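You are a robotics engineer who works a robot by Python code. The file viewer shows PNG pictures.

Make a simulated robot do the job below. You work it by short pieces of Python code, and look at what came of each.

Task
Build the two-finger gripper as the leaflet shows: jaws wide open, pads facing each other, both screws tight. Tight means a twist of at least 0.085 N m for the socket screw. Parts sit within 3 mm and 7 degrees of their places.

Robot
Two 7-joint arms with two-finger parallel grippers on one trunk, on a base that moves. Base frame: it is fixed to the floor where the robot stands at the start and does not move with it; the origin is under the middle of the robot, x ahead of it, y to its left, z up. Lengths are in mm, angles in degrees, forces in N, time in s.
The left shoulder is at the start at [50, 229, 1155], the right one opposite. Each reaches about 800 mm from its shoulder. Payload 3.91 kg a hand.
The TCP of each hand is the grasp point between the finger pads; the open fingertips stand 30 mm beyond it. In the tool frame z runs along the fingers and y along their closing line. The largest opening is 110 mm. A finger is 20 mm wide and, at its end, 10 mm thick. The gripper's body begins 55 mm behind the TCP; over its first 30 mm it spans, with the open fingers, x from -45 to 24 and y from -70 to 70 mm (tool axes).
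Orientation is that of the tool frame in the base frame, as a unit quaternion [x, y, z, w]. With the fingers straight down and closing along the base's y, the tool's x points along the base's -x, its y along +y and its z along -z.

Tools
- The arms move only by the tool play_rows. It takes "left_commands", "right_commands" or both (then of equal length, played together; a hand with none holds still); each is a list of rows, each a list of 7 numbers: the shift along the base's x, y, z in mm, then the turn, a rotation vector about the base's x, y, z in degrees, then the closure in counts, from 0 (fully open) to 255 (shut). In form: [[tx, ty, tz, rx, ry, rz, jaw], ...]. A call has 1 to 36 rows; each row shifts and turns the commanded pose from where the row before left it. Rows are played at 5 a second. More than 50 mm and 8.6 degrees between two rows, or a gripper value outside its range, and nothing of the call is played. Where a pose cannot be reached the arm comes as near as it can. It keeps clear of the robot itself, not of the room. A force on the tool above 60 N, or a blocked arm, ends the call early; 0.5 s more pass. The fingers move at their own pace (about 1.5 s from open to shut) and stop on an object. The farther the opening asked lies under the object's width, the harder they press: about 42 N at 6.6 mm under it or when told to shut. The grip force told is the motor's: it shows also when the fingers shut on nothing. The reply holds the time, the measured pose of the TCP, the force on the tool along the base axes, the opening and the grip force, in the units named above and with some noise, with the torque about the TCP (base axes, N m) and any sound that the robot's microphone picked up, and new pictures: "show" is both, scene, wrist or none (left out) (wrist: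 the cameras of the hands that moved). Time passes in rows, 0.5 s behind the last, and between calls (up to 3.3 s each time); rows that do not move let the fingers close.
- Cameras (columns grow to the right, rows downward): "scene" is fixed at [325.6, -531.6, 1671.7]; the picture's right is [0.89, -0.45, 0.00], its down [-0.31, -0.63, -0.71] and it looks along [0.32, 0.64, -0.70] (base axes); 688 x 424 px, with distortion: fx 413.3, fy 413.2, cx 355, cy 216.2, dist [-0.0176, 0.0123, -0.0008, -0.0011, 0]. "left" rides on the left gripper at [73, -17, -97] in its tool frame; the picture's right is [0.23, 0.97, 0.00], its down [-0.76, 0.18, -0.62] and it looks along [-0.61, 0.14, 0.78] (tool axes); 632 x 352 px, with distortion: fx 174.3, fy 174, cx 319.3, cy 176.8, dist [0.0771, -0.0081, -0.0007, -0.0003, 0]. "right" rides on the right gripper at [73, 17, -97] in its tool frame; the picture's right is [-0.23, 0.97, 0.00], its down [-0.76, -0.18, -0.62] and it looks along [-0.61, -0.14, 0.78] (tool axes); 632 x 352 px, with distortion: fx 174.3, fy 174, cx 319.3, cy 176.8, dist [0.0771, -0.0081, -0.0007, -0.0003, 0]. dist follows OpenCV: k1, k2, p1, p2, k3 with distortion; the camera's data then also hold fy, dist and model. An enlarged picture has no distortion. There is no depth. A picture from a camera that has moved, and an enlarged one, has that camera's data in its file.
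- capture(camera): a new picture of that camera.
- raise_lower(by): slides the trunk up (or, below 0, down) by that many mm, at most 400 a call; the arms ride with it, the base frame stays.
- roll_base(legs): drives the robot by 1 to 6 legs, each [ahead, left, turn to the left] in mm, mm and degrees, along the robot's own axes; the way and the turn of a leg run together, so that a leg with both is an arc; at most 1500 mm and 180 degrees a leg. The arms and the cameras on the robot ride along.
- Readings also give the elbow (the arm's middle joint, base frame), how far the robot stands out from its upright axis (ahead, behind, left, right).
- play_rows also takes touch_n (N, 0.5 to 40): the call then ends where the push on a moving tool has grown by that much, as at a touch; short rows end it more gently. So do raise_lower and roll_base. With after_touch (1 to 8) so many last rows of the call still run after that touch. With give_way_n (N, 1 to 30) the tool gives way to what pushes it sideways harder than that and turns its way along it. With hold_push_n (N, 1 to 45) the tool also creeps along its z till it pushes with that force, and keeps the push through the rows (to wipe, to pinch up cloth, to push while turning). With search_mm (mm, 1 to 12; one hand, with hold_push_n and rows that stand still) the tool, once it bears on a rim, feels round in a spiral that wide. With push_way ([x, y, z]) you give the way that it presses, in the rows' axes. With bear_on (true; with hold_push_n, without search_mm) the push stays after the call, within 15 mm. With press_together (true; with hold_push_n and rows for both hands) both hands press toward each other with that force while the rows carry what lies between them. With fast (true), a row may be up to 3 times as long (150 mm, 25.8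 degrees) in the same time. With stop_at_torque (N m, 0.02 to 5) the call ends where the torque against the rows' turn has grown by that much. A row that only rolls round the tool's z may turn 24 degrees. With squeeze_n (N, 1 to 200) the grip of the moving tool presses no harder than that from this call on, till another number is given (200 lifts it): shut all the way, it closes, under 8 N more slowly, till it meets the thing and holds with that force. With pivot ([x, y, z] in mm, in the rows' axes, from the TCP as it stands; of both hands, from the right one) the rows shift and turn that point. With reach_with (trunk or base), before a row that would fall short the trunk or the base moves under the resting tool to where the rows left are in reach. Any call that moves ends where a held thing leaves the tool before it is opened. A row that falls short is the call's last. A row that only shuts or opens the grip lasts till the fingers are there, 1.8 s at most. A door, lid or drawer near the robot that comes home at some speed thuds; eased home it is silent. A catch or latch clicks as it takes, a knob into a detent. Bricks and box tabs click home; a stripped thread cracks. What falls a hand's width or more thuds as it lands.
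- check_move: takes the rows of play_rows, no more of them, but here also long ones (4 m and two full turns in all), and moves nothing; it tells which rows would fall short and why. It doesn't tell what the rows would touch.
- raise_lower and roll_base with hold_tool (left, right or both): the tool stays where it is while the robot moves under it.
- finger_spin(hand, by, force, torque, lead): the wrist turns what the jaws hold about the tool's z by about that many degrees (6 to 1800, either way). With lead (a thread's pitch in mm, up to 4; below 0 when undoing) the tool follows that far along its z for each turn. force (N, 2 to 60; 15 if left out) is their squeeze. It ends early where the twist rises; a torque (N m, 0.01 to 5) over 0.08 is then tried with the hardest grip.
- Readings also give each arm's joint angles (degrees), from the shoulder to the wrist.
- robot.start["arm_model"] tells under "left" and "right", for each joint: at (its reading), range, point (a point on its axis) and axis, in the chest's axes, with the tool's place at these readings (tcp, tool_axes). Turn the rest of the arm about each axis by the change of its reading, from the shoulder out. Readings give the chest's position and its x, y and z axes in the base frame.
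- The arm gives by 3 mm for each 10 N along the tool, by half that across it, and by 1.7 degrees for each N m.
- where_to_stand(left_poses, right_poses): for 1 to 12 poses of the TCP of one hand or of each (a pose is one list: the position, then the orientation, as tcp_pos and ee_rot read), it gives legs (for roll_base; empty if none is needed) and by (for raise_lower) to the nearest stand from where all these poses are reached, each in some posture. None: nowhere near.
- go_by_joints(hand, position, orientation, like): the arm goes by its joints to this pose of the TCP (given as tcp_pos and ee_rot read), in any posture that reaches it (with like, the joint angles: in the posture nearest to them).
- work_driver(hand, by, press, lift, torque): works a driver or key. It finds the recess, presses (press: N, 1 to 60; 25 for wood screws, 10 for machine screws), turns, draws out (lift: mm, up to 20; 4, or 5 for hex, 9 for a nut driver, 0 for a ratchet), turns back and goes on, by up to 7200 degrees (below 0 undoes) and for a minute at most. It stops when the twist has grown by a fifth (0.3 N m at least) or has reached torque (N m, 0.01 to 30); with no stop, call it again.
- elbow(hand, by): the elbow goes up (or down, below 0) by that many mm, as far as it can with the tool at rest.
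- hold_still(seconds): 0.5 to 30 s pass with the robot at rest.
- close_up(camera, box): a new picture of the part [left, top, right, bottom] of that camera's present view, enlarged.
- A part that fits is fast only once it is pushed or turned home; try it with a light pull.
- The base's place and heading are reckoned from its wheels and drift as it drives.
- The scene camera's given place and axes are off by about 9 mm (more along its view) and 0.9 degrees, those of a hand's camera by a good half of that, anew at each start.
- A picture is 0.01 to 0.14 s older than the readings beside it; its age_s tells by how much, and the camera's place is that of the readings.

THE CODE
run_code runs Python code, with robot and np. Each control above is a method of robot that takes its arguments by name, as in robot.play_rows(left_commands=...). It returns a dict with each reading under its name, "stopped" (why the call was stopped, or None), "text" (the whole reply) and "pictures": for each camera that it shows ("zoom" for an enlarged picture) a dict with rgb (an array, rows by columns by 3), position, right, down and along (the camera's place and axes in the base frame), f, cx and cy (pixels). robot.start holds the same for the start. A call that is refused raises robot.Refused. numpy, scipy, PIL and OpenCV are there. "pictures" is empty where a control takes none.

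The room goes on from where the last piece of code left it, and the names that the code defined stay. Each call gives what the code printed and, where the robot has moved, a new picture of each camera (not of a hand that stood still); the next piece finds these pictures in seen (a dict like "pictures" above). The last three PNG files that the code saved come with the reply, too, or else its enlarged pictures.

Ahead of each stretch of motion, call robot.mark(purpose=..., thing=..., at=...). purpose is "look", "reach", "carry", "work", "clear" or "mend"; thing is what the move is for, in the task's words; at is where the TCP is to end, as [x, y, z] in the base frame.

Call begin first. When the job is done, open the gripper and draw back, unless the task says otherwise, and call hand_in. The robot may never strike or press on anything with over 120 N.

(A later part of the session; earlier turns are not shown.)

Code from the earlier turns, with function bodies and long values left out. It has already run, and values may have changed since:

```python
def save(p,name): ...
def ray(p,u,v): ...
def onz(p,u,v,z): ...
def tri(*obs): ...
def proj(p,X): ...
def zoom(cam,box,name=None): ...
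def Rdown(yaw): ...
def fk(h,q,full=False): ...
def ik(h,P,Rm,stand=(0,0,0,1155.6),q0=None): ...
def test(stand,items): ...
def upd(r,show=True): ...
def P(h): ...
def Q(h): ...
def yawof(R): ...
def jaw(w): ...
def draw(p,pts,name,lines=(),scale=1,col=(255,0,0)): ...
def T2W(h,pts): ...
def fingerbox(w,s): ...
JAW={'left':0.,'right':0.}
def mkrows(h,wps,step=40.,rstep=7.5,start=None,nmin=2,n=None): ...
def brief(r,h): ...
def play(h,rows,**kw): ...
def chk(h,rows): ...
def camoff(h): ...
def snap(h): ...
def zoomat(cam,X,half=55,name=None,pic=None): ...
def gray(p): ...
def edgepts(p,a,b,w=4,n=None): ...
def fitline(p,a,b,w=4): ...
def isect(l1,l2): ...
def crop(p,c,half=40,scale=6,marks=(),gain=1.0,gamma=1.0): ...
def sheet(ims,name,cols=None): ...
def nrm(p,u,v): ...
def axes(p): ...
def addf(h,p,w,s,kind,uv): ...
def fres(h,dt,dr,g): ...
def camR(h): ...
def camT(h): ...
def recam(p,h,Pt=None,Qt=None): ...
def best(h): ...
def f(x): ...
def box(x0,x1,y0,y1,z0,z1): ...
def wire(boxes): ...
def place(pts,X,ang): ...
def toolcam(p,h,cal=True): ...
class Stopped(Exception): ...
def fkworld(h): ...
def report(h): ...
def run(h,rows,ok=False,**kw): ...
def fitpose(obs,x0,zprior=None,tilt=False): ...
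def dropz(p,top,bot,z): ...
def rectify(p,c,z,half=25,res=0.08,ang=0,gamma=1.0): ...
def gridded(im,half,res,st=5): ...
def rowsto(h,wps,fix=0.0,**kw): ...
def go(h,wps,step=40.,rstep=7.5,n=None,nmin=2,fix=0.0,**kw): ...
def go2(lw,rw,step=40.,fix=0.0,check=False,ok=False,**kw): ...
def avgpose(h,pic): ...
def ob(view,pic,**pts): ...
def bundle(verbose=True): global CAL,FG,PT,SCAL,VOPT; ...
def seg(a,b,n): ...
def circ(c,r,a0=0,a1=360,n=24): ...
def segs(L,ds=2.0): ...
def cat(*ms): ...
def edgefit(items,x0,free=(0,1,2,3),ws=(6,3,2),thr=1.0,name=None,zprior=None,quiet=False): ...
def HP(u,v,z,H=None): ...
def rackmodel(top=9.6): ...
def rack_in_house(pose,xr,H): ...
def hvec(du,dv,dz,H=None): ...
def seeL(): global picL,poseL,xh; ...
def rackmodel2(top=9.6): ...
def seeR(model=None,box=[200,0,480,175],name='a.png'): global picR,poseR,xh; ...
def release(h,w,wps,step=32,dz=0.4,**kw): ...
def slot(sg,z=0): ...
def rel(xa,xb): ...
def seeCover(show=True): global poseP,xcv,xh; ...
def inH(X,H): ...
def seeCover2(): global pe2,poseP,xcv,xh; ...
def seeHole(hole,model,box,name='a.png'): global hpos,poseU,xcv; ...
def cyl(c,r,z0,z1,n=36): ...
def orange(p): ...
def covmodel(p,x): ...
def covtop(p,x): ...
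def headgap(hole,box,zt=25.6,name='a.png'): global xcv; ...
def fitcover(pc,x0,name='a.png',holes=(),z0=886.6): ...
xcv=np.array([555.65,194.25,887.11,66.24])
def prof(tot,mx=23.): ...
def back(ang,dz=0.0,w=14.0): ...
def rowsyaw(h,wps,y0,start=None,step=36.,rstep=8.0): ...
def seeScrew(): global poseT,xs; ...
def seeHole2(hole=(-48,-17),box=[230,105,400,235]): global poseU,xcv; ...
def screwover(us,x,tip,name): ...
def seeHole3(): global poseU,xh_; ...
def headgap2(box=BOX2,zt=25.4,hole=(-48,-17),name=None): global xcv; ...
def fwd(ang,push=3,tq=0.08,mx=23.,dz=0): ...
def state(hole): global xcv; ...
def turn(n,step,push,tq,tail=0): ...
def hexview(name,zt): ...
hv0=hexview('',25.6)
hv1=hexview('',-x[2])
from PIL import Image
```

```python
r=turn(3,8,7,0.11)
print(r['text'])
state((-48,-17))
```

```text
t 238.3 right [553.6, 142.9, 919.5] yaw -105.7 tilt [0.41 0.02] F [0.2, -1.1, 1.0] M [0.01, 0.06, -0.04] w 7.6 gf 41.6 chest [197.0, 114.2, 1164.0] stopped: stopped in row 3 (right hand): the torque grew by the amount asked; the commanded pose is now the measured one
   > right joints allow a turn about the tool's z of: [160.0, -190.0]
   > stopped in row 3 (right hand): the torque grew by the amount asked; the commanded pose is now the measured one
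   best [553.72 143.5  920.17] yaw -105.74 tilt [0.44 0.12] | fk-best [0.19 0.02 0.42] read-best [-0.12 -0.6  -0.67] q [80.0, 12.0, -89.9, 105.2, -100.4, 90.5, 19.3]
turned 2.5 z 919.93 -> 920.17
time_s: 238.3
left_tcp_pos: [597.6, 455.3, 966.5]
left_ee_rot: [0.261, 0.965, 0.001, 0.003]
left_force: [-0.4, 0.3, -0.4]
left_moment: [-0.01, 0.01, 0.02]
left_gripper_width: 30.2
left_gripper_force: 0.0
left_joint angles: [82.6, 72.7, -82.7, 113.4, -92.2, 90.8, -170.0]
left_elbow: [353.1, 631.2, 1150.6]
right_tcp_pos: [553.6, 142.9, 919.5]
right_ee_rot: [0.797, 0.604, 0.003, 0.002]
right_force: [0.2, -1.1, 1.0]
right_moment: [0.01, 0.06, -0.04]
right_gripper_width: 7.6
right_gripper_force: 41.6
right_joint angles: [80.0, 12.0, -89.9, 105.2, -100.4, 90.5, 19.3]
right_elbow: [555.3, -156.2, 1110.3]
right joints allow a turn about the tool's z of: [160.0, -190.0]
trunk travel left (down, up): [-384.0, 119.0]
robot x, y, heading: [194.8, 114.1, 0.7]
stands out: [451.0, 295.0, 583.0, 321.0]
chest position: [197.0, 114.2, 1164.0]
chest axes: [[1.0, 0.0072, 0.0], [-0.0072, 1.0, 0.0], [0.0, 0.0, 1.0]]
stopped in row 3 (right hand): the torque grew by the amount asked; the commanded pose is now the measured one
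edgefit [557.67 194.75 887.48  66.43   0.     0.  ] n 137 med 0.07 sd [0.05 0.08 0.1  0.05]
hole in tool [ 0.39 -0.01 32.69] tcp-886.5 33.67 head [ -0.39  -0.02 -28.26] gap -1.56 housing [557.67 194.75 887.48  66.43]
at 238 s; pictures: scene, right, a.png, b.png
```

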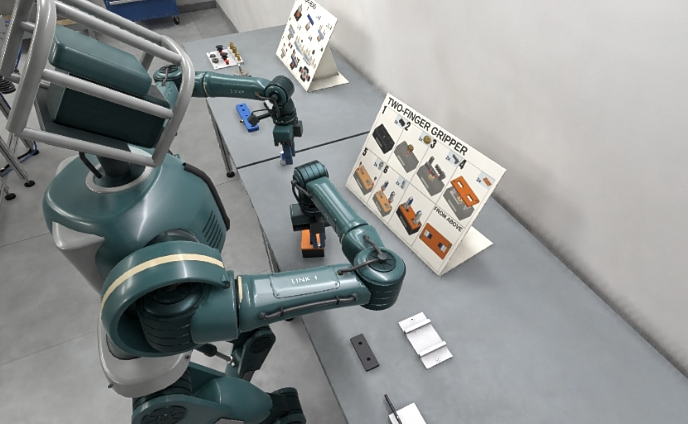

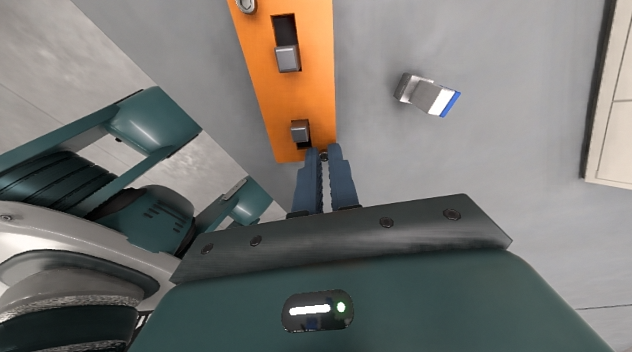

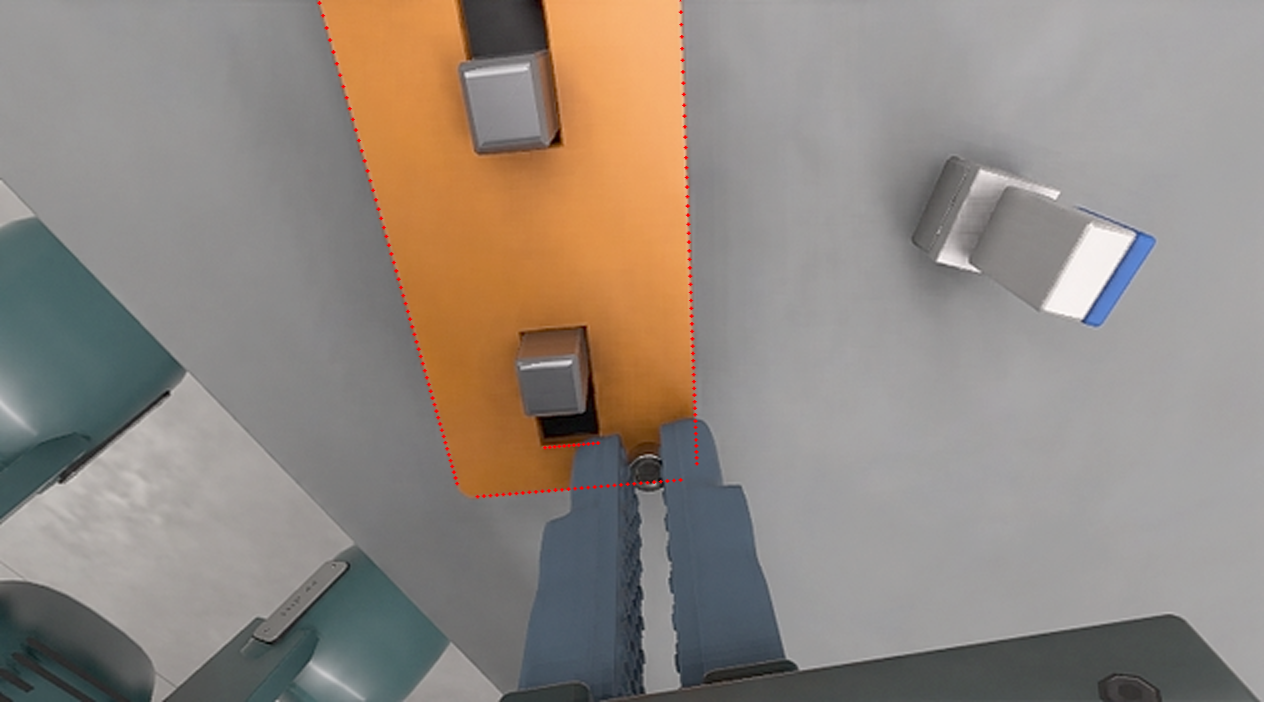

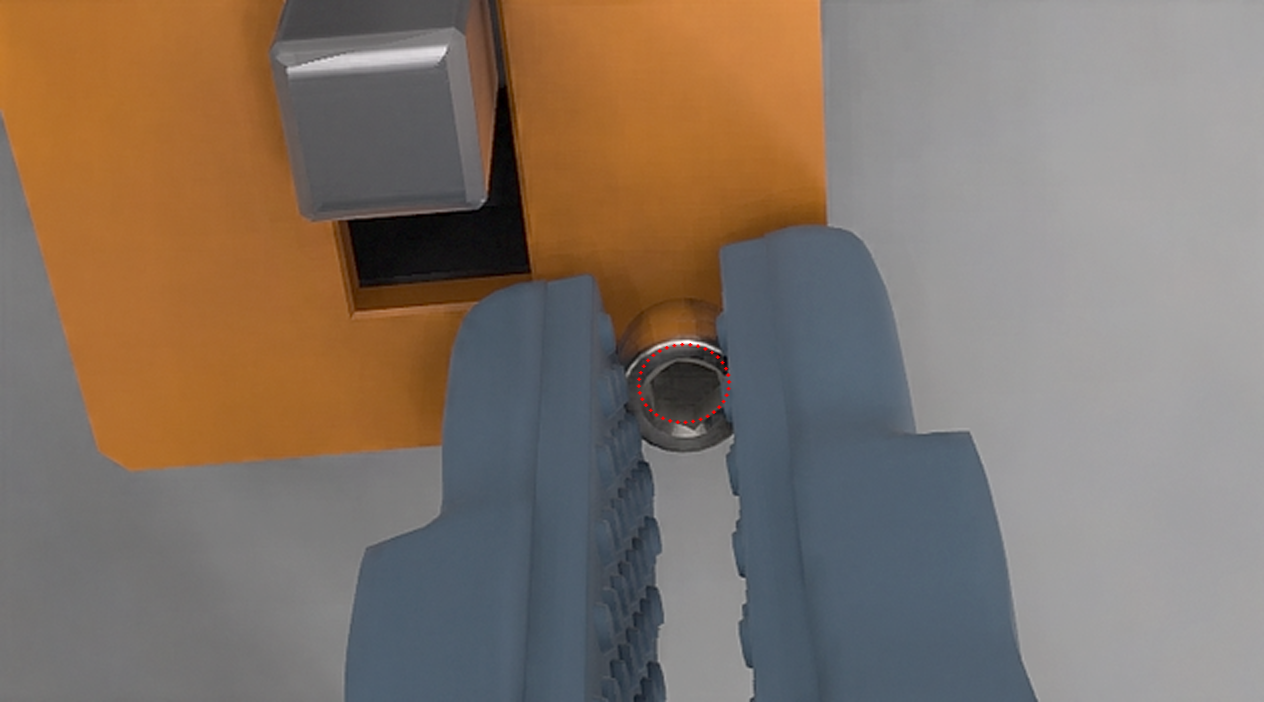

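```python
r=turn(2,8,8,0.14)
state((-48,-17))
```

```text
t 239.4 right [553.8, 142.9, 919.4] yaw -112.8 tilt [0.54 0.22] F [-0.1, 0.6, 0.6] M [0.02, 0.01, -0.04] w 7.6 gf 42.0 chest [197.0, 114.2, 1163.9] stopped: stopped in row 3 (right hand): the torque grew by the amount asked; the commanded pose is now the measured one
   > right joints allow a turn about the tool's z of: [150.0, -200.0]
   > stopped in row 3 (right hand): the torque grew by the amount asked; the commanded pose is now the measured one
   best [553.92 143.17 919.79] yaw -112.91 tilt [0.6  0.14] | fk-best [-0.    0.14  0.29] read-best [-0.12 -0.27 -0.39] q [79.6, 12.0, -89.6, 105.3, -100.9, 90.9, 26.5]
turned 7.2 z 920.17 -> 919.79
edgefit [557.44 194.4  886.98  66.98   0.     0.  ] n 146 med 0.04 sd [0.05 0.08 0.09 0.04]
hole in tool [ 0.33 -0.07 32.81] tcp-886.5 33.29 head [ -0.33   0.07 -26.27] gap 0.54 housing [557.44 194.4  886.98  66.98]
at 239 s; pictures: scene, right, a.png, b.png
```

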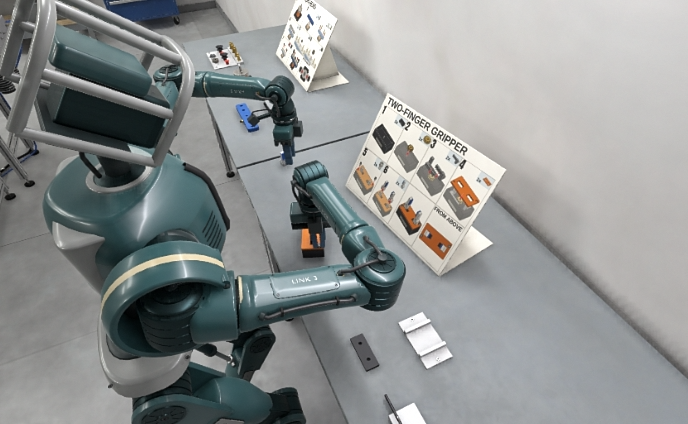

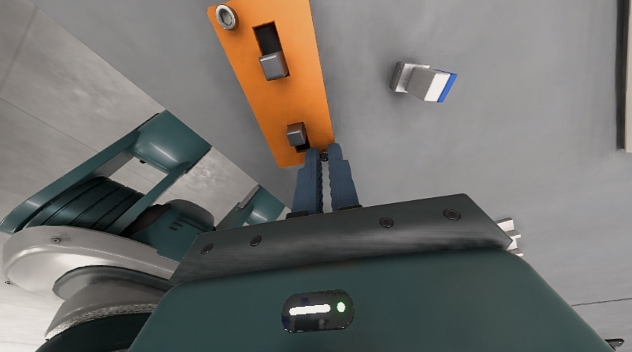

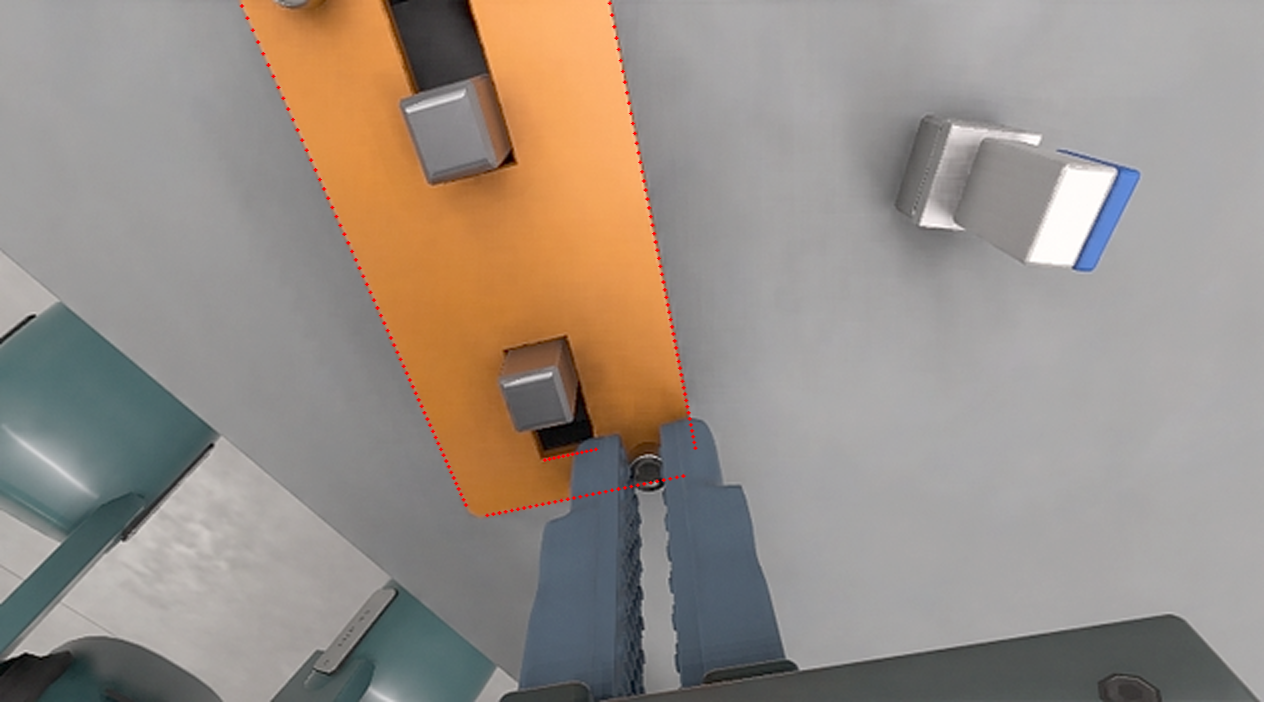

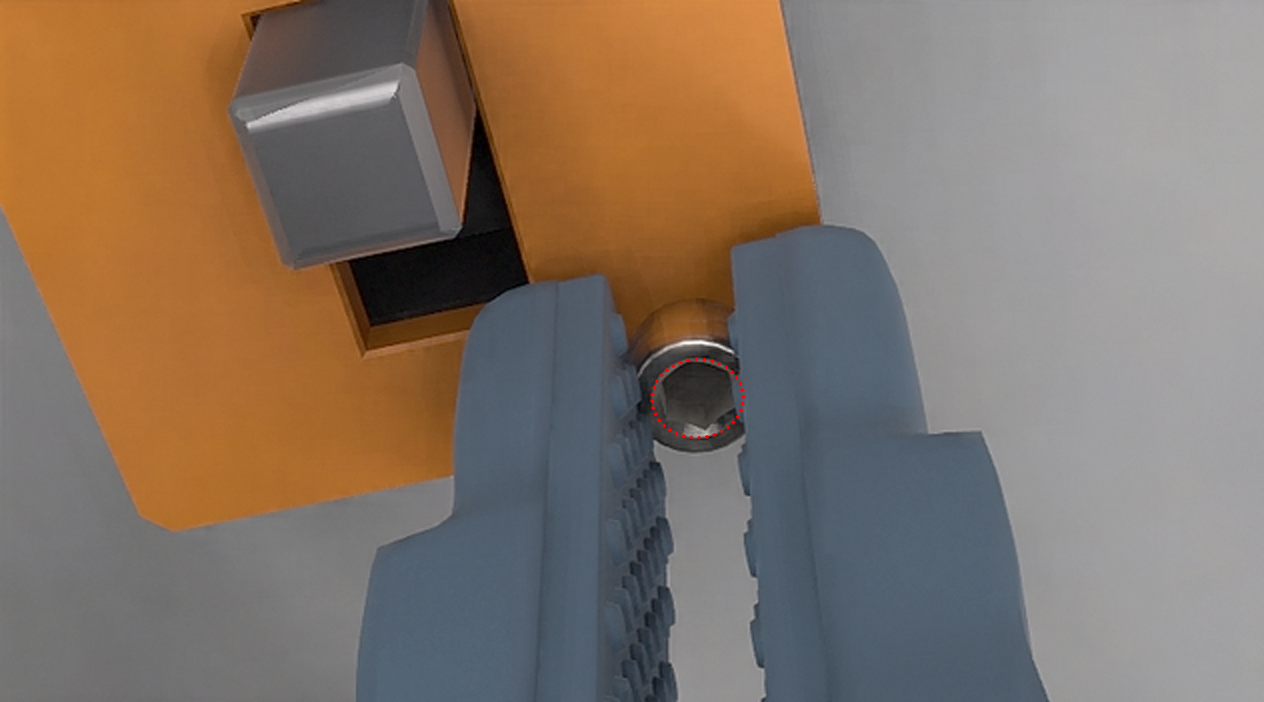

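```python
hv2=hexview('x',26.5)
sheet([hv0,hv1,hv2],'a.png',3)
```

```text
at 239 s; pictures: a.png
```

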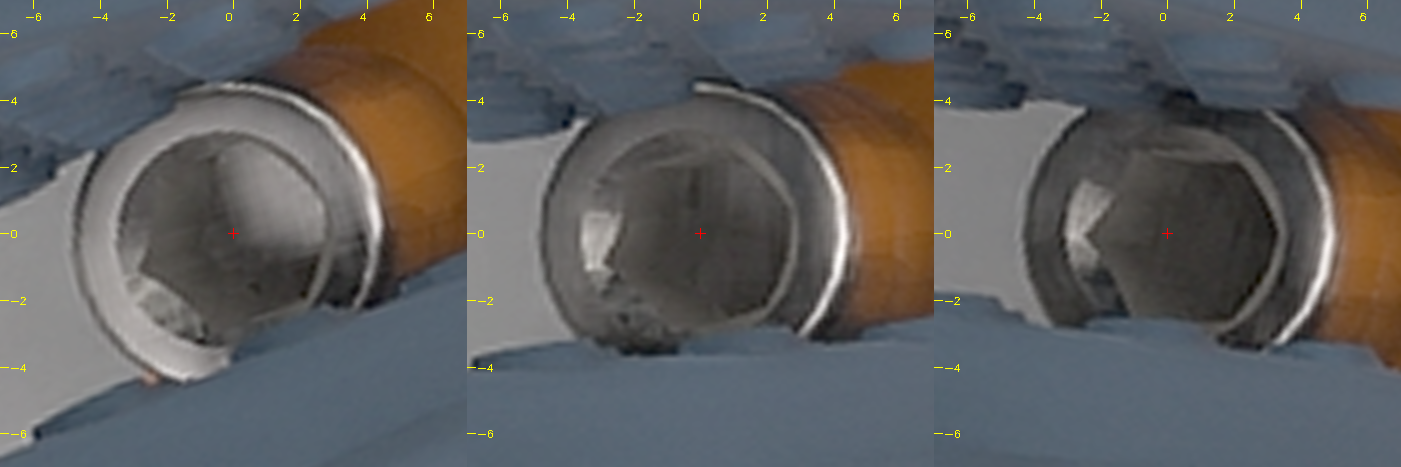

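```python
h1=HP(48,17,887,xcv);pb,Qb=best('right');y0=yawof(Qb);print(h1,pb,y0)
robot.mark(purpose='reach',thing='socket screw',at=[float(h1[0]),float(h1[1]),930.])
JAW['right']=jaw(14)
wps=[(pb+[0,0,10],y0,14),(pb+[0,4,22],y0+12,14),(np.r_[(pb[:2]+h1[:2])/2,948],-30,14),(np.r_[h1[:2]-[0,3],942],45,14),(np.r_[h1[:2],931],55,14)]
rows=[[0,0,0,0,0,0,jaw(14)]]+rowsyaw('right',wps,y0)
print(len(rows));t=robot.check_move(right_commands=rows)['text'];print(t)
assert 'every row is in reach' in t
r=run('right',rows)
ht,x=headgap((48,17),[180,0,480,172],zt=37)
```

```text
[560.56 245.23 887.  ] [553.92 143.17 919.79] -112.9057564548581
28
every row is in reach
t 245.7 right [560.6, 243.9, 930.8] yaw 54.8 tilt [-0.46 -0.11] F [0.2, -0.6, 0.8] M [-0.03, 0.01, 0.0] w 13.5 gf 0.0 chest [197.0, 114.1, 1164.1] stopped: None
   > right joints allow a turn about the tool's z of: [320.0, -20.0]
   best [560.98 244.44 930.8 ] yaw 54.80 tilt [-0.56 -0.08] | fk-best [-0.05  0.03  0.04] read-best [-0.38 -0.54 -0.  ] q [85.2, -7.0, -93.0, 84.1, -93.9, 87.2, -143.1]
edgefit [557.94 193.69 886.27  67.03   0.     0.  ] n 210 med 0.19 sd [0.03 0.03 0.08 0.04]
edgefit [  0.39  -0.05 -37.73   0.     0.     0.  ] n 35 med 0.05 sd [0.02 0.04]
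hole in tool [-0.39 -0.31 44.53] head top in tool z 37.73 gap under head 0.80 housing [557.94 193.69 886.27  67.03]
at 246 s; pictures: scene, right, a.png, b.png
```

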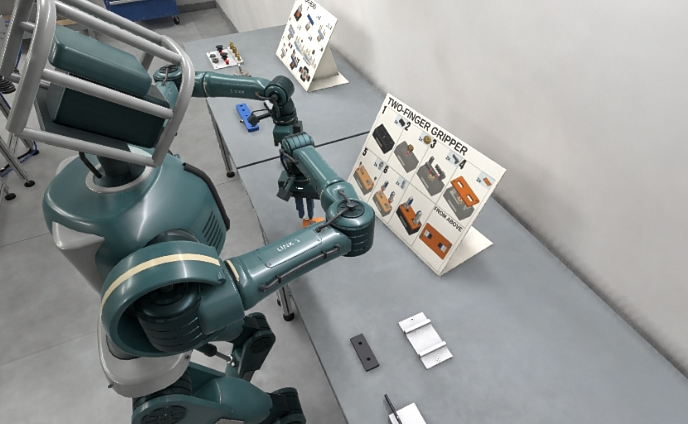

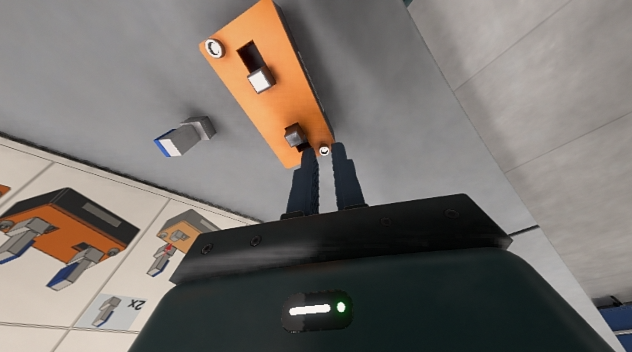

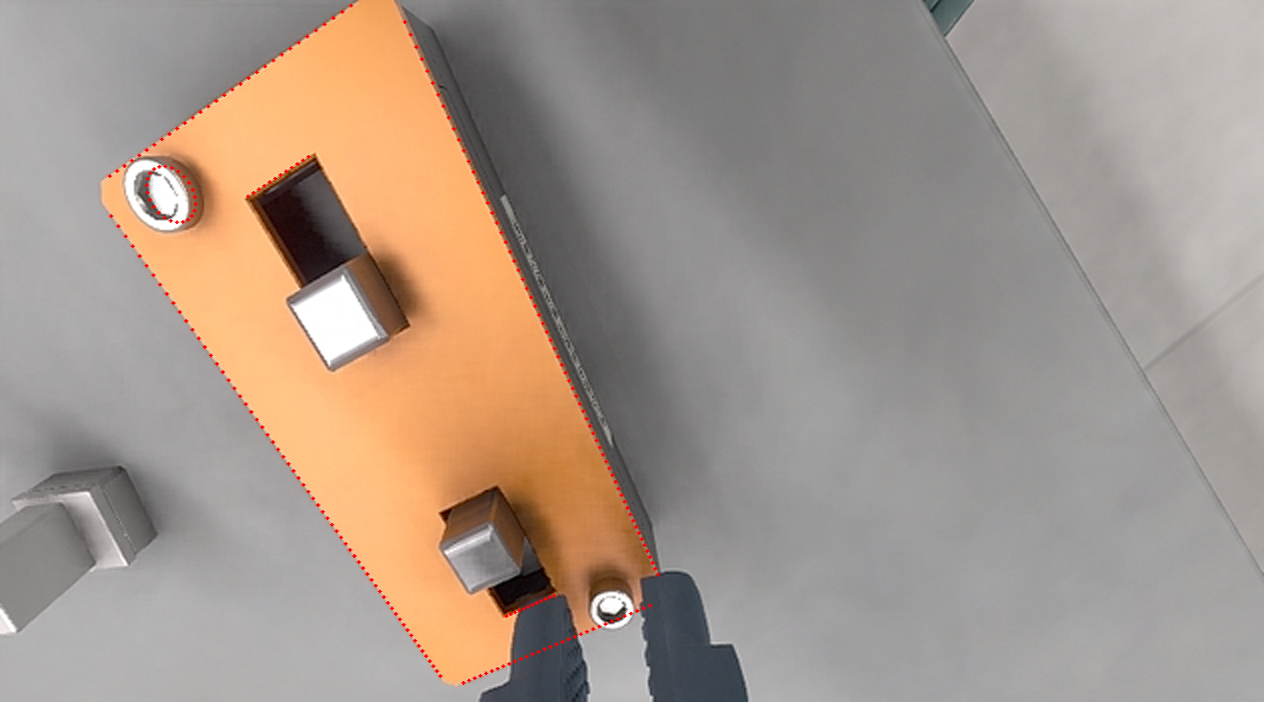

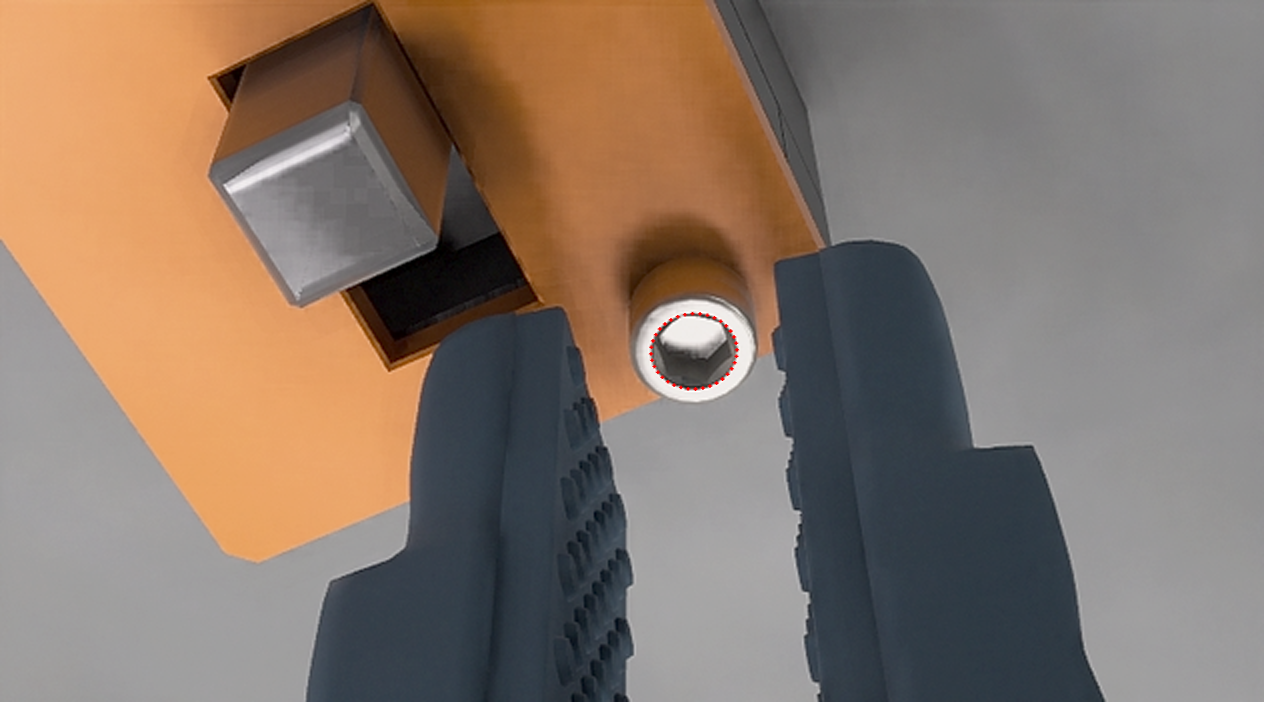

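```python
poseO=best('right')
O_fA=recam(zoom('right',[130,95,240,175],'a.png'),'right',*poseO)
O_leaf=zoom('right',[0,170,240,330],'b.png')
O_sc=zoom('scene',[345,150,465,270],'c.png')
```

```text
at 246 s; pictures: a.png, b.png, c.png
```

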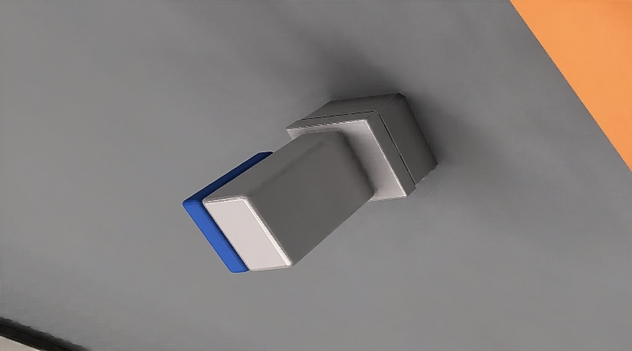

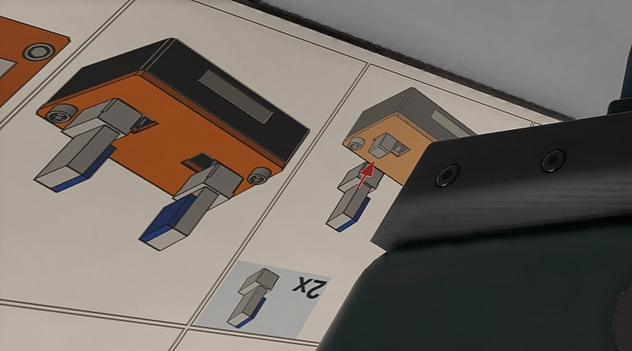

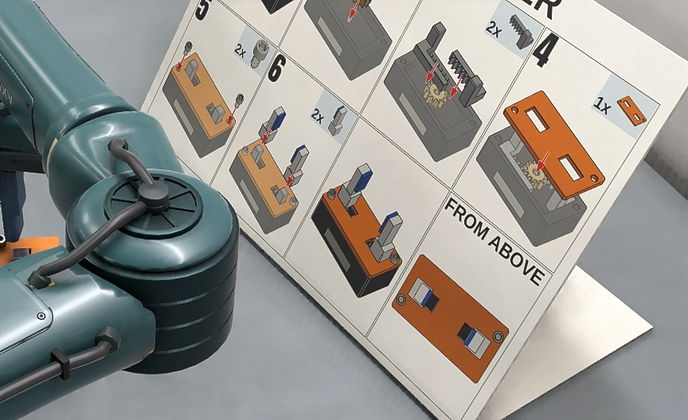

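```python
robot.mark(purpose='reach',thing='socket screw',at=[561.,244.6,919.7])
d=best('right')[1].apply([-0.39*.6,-0.31*.6,11.0])
r=run('right',[[d[0]*f,d[1]*f,d[2]*f,0,0,0,jaw(14)] for f in (.4,.4,.2)])
ht,x=headgap((48,17),[180,0,480,172],zt=26.7)
```

```text
t 246.7 right [561.7, 245.6, 920.2] yaw 54.7 tilt [-0.51 -0.01] F [-1.4, 0.2, -0.5] M [0.02, 0.01, -0.02] w 13.5 gf 0.0 chest [197.0, 114.2, 1164.1] stopped: None
   > right joints allow a turn about the tool's z of: [320.0, -20.0]
   best [561.63 245.71 920.19] yaw 54.67 tilt [-0.57  0.01] | fk-best [-0.09  0.29  0.04] read-best [ 0.07 -0.11  0.01] q [84.2, -7.3, -93.9, 83.4, -94.8, 86.2, -143.2]
edgefit [558.26 193.65 886.18  66.97   0.     0.  ] n 194 med 0.14 sd [0.03 0.03 0.08 0.04]
edgefit [ -0.96  -0.29 -26.79   0.     0.     0.  ] n 35 med 0.13 sd [0.02 0.04]
hole in tool [ 0.96 -0.8  34.01] head top in tool z 26.79 gap under head 1.22 housing [558.26 193.65 886.18  66.97]
at 247 s; pictures: scene, right, a.png, b.png
```

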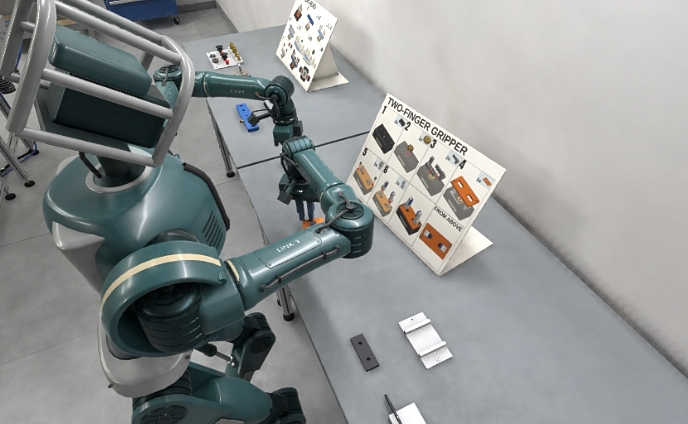

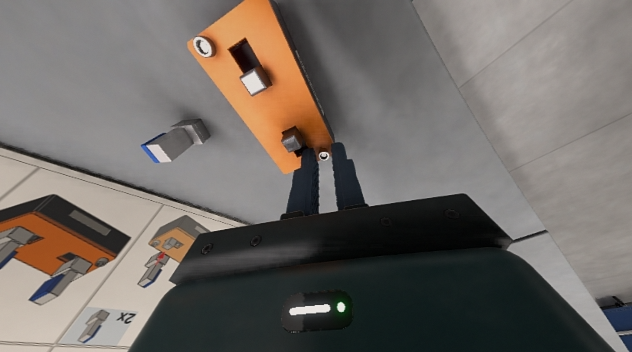

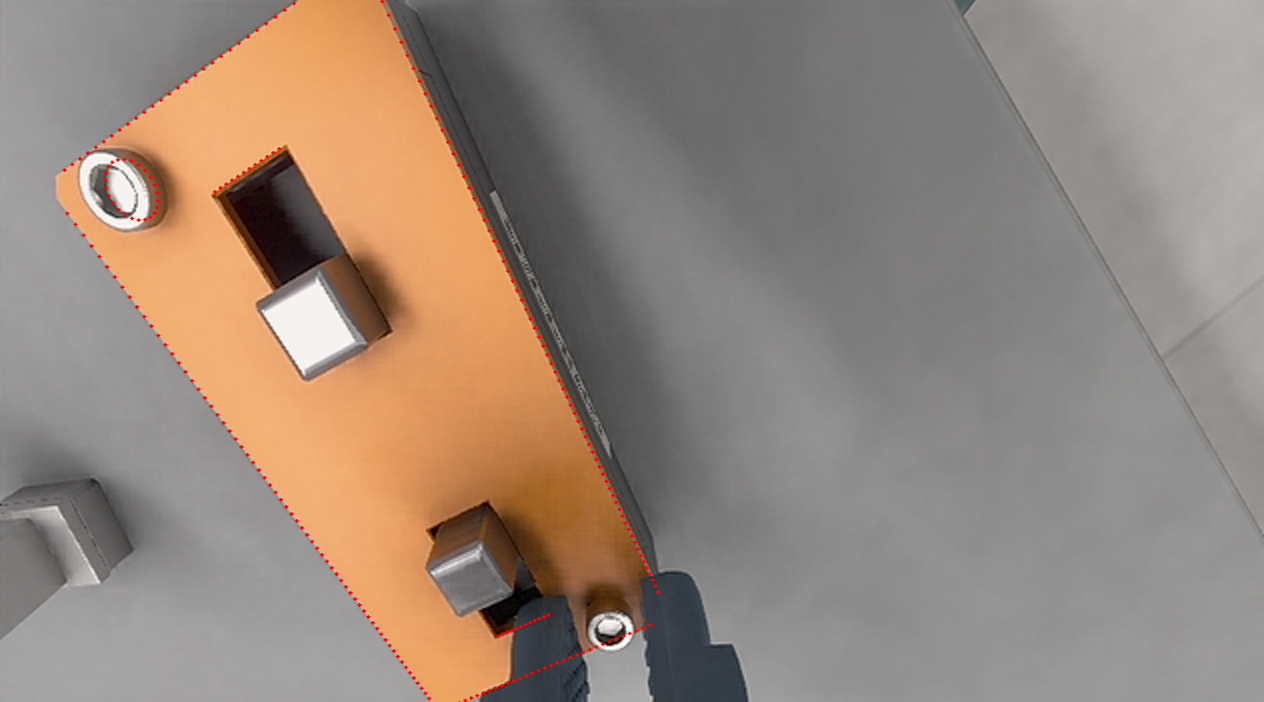

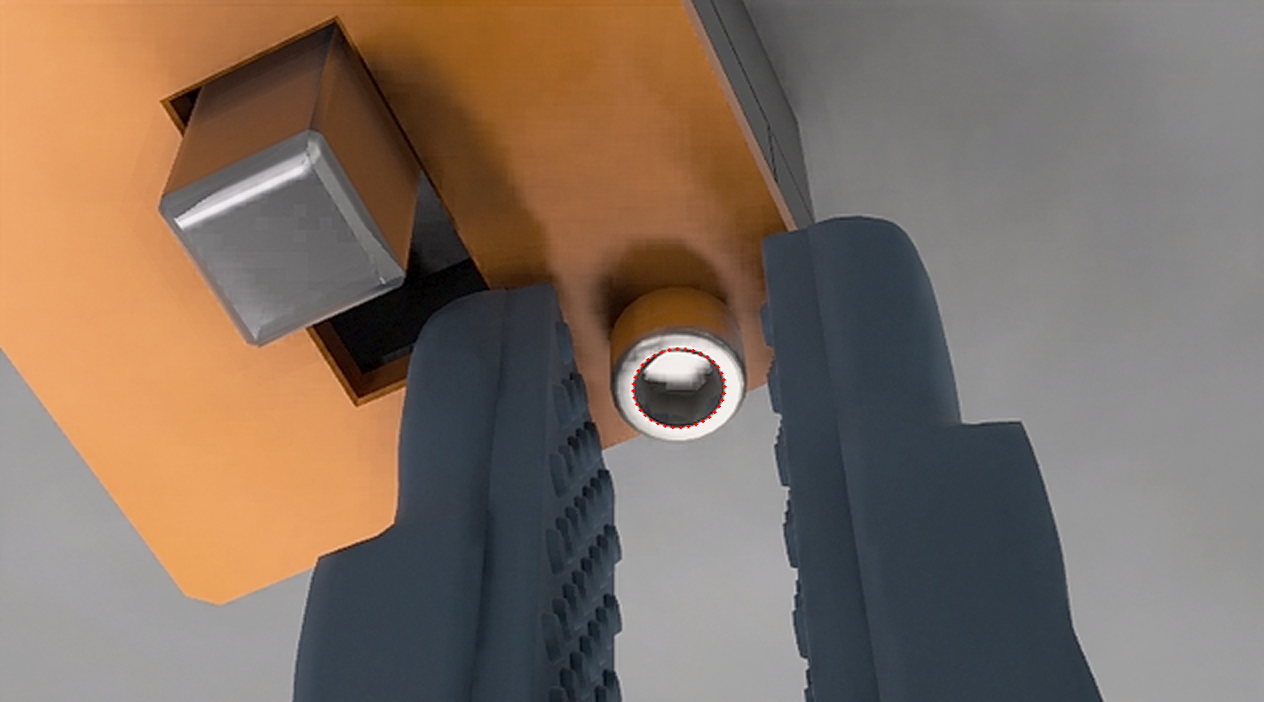

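```python
robot.mark(purpose='work',thing='socket screw',at=[561.2,245.,919.3])
d=best('right')[1].apply([0.5,-0.3,0.3]);y0=yawof(best('right')[1])
rows=[[d[0],d[1],d[2],0,0,0,jaw(14)],[0,0,0,0,0,0,255]]+[[0,0,0,0,0,-float(t),255] for t in prof(300,21)]
r=run('right',rows,ok=True,hold_push_n=3,stop_at_torque=0.06)
print('turned',(y0-yawof(best('right')[1]))%360)
state((48,17))
```

```text
t 250.6 right [561.7, 245.3, 918.8] yaw -145.1 tilt [0.58 0.06] F [-0.6, 1.2, 2.0] M [-0.06, -0.03, -0.01] w 8.4 gf 41.7 chest [197.0, 114.2, 1164.1] stopped: stopped in row 14 (right hand): the torque grew by the amount asked; the commanded pose is now the measured one
   > right joints allow a turn about the tool's z of: [120.0, -230.0]
   > stopped in row 14 (right hand): the torque grew by the amount asked; the commanded pose is now the measured one
   best [561.61 245.48 918.66] yaw -145.09 tilt [ 0.6  -0.04] | fk-best [-0.27  0.09  0.11] read-best [ 0.09 -0.18  0.14] q [79.1, -7.1, -89.1, 84.2, -101.6, 91.2, 56.6]
turned 199.75882860663026
edgefit [558.56 195.62 887.17  65.68   0.     0.  ] n 155 med 0.08 sd [0.05 0.07 0.15 0.05]
hole in tool [ 1.25 -0.23 31.5 ] tcp-886.5 32.16 head [ -1.25  -0.01 -25.04] gap 0.47 housing [558.56 195.62 887.17  65.68]
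at 251 s; pictures: scene, right, a.png, b.png
```

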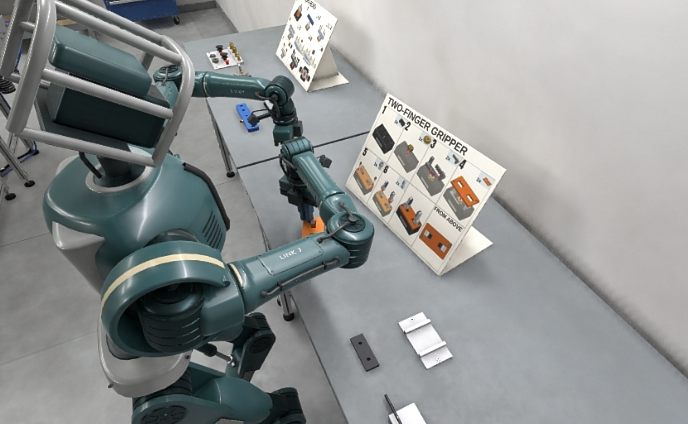

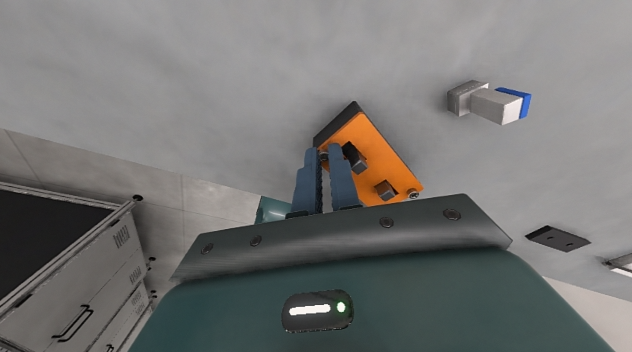

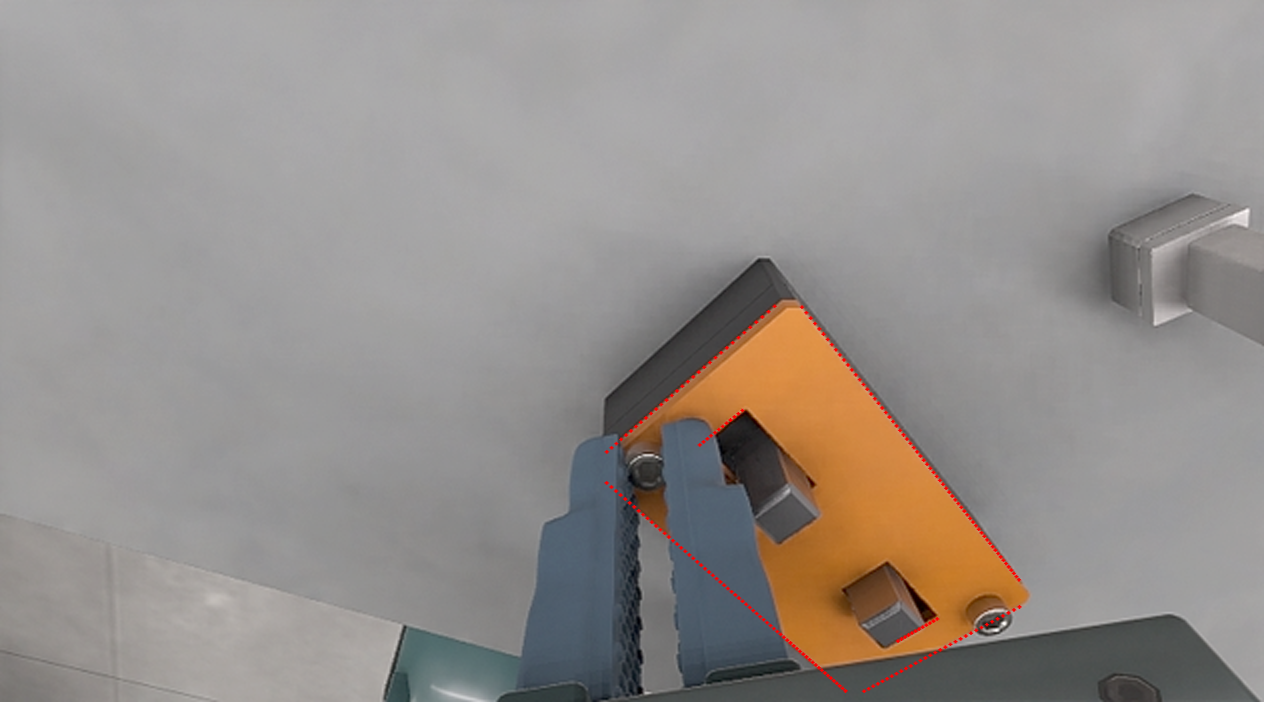

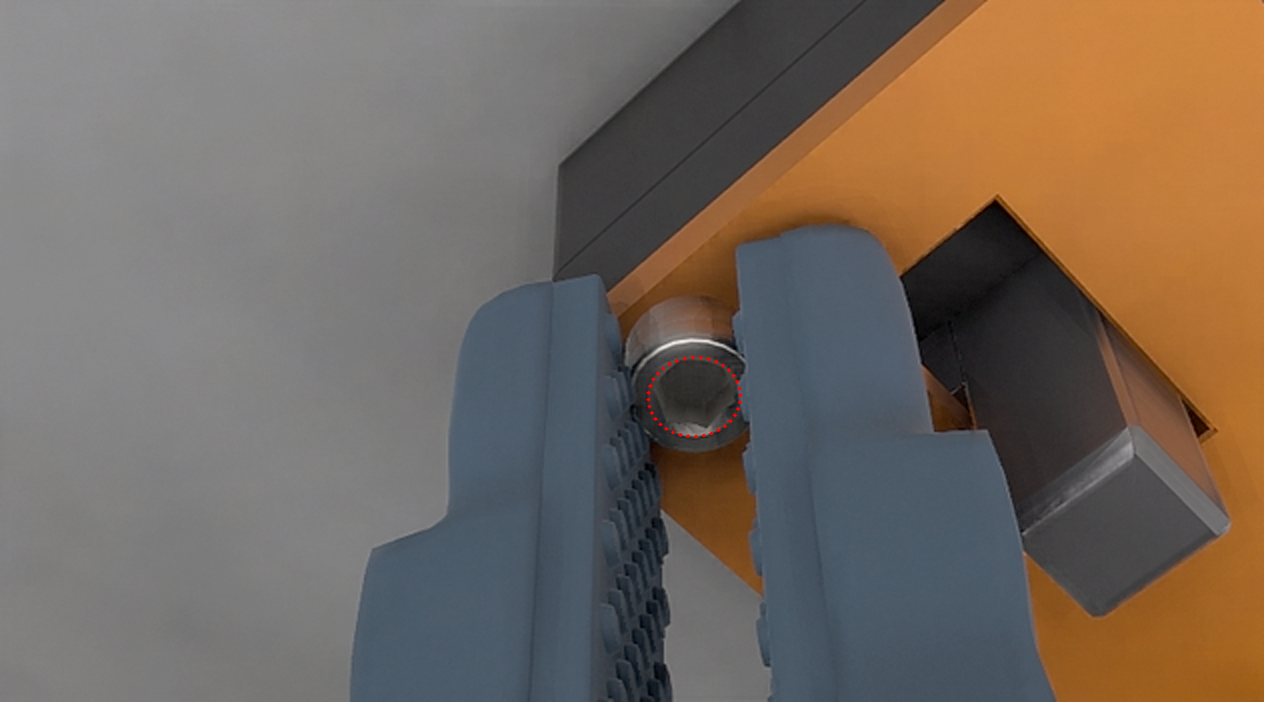

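```python
hA=hexview('x',25.1)
d=best('right')[1].apply([0.4,0,-1.5])
r=run('right',[[0,0,0,0,0,0,jaw(14)],[d[0],d[1],d[2],0,0,0,jaw(14)]])
print(best('right')[0])
if best('right')[0][2]>919.6:
    r=turn(4,8,8,0.13)
ht,x=state((48,17))
hB=hexview('x',-x[2]);sheet([hA,hB],'c.png',2)
```

```text
t 251.6 right [562.2, 246.1, 919.0] yaw -145.1 tilt [0.58 0.06] F [-0.4, 0.4, -0.4] M [-0.01, -0.01, 0.03] w 14.1 gf 0.0 chest [197.0, 114.1, 1164.1] stopped: None
   > right joints allow a turn about the tool's z of: [120.0, -230.0]
   best [561.78 245.3  919.55] yaw -145.03 tilt [ 0.61 -0.04] | fk-best [-0.27  0.26  0.31] read-best [ 0.42  0.8  -0.55] q [79.2, -7.1, -89.0, 84.2, -101.5, 91.3, 56.5]
[561.78 245.3  919.55]
edgefit [558.75 195.42 886.9   65.7    0.     0.  ] n 158 med 0.07 sd [0.04 0.06 0.13 0.05]
hole in tool [ 1.24 -0.22 32.67] tcp-886.5 33.05 head [ -1.24  -0.64 -26.22] gap 0.45 housing [558.75 195.42 886.9   65.7 ]
at 252 s; pictures: scene, right, a.png, b.png, c.png
```

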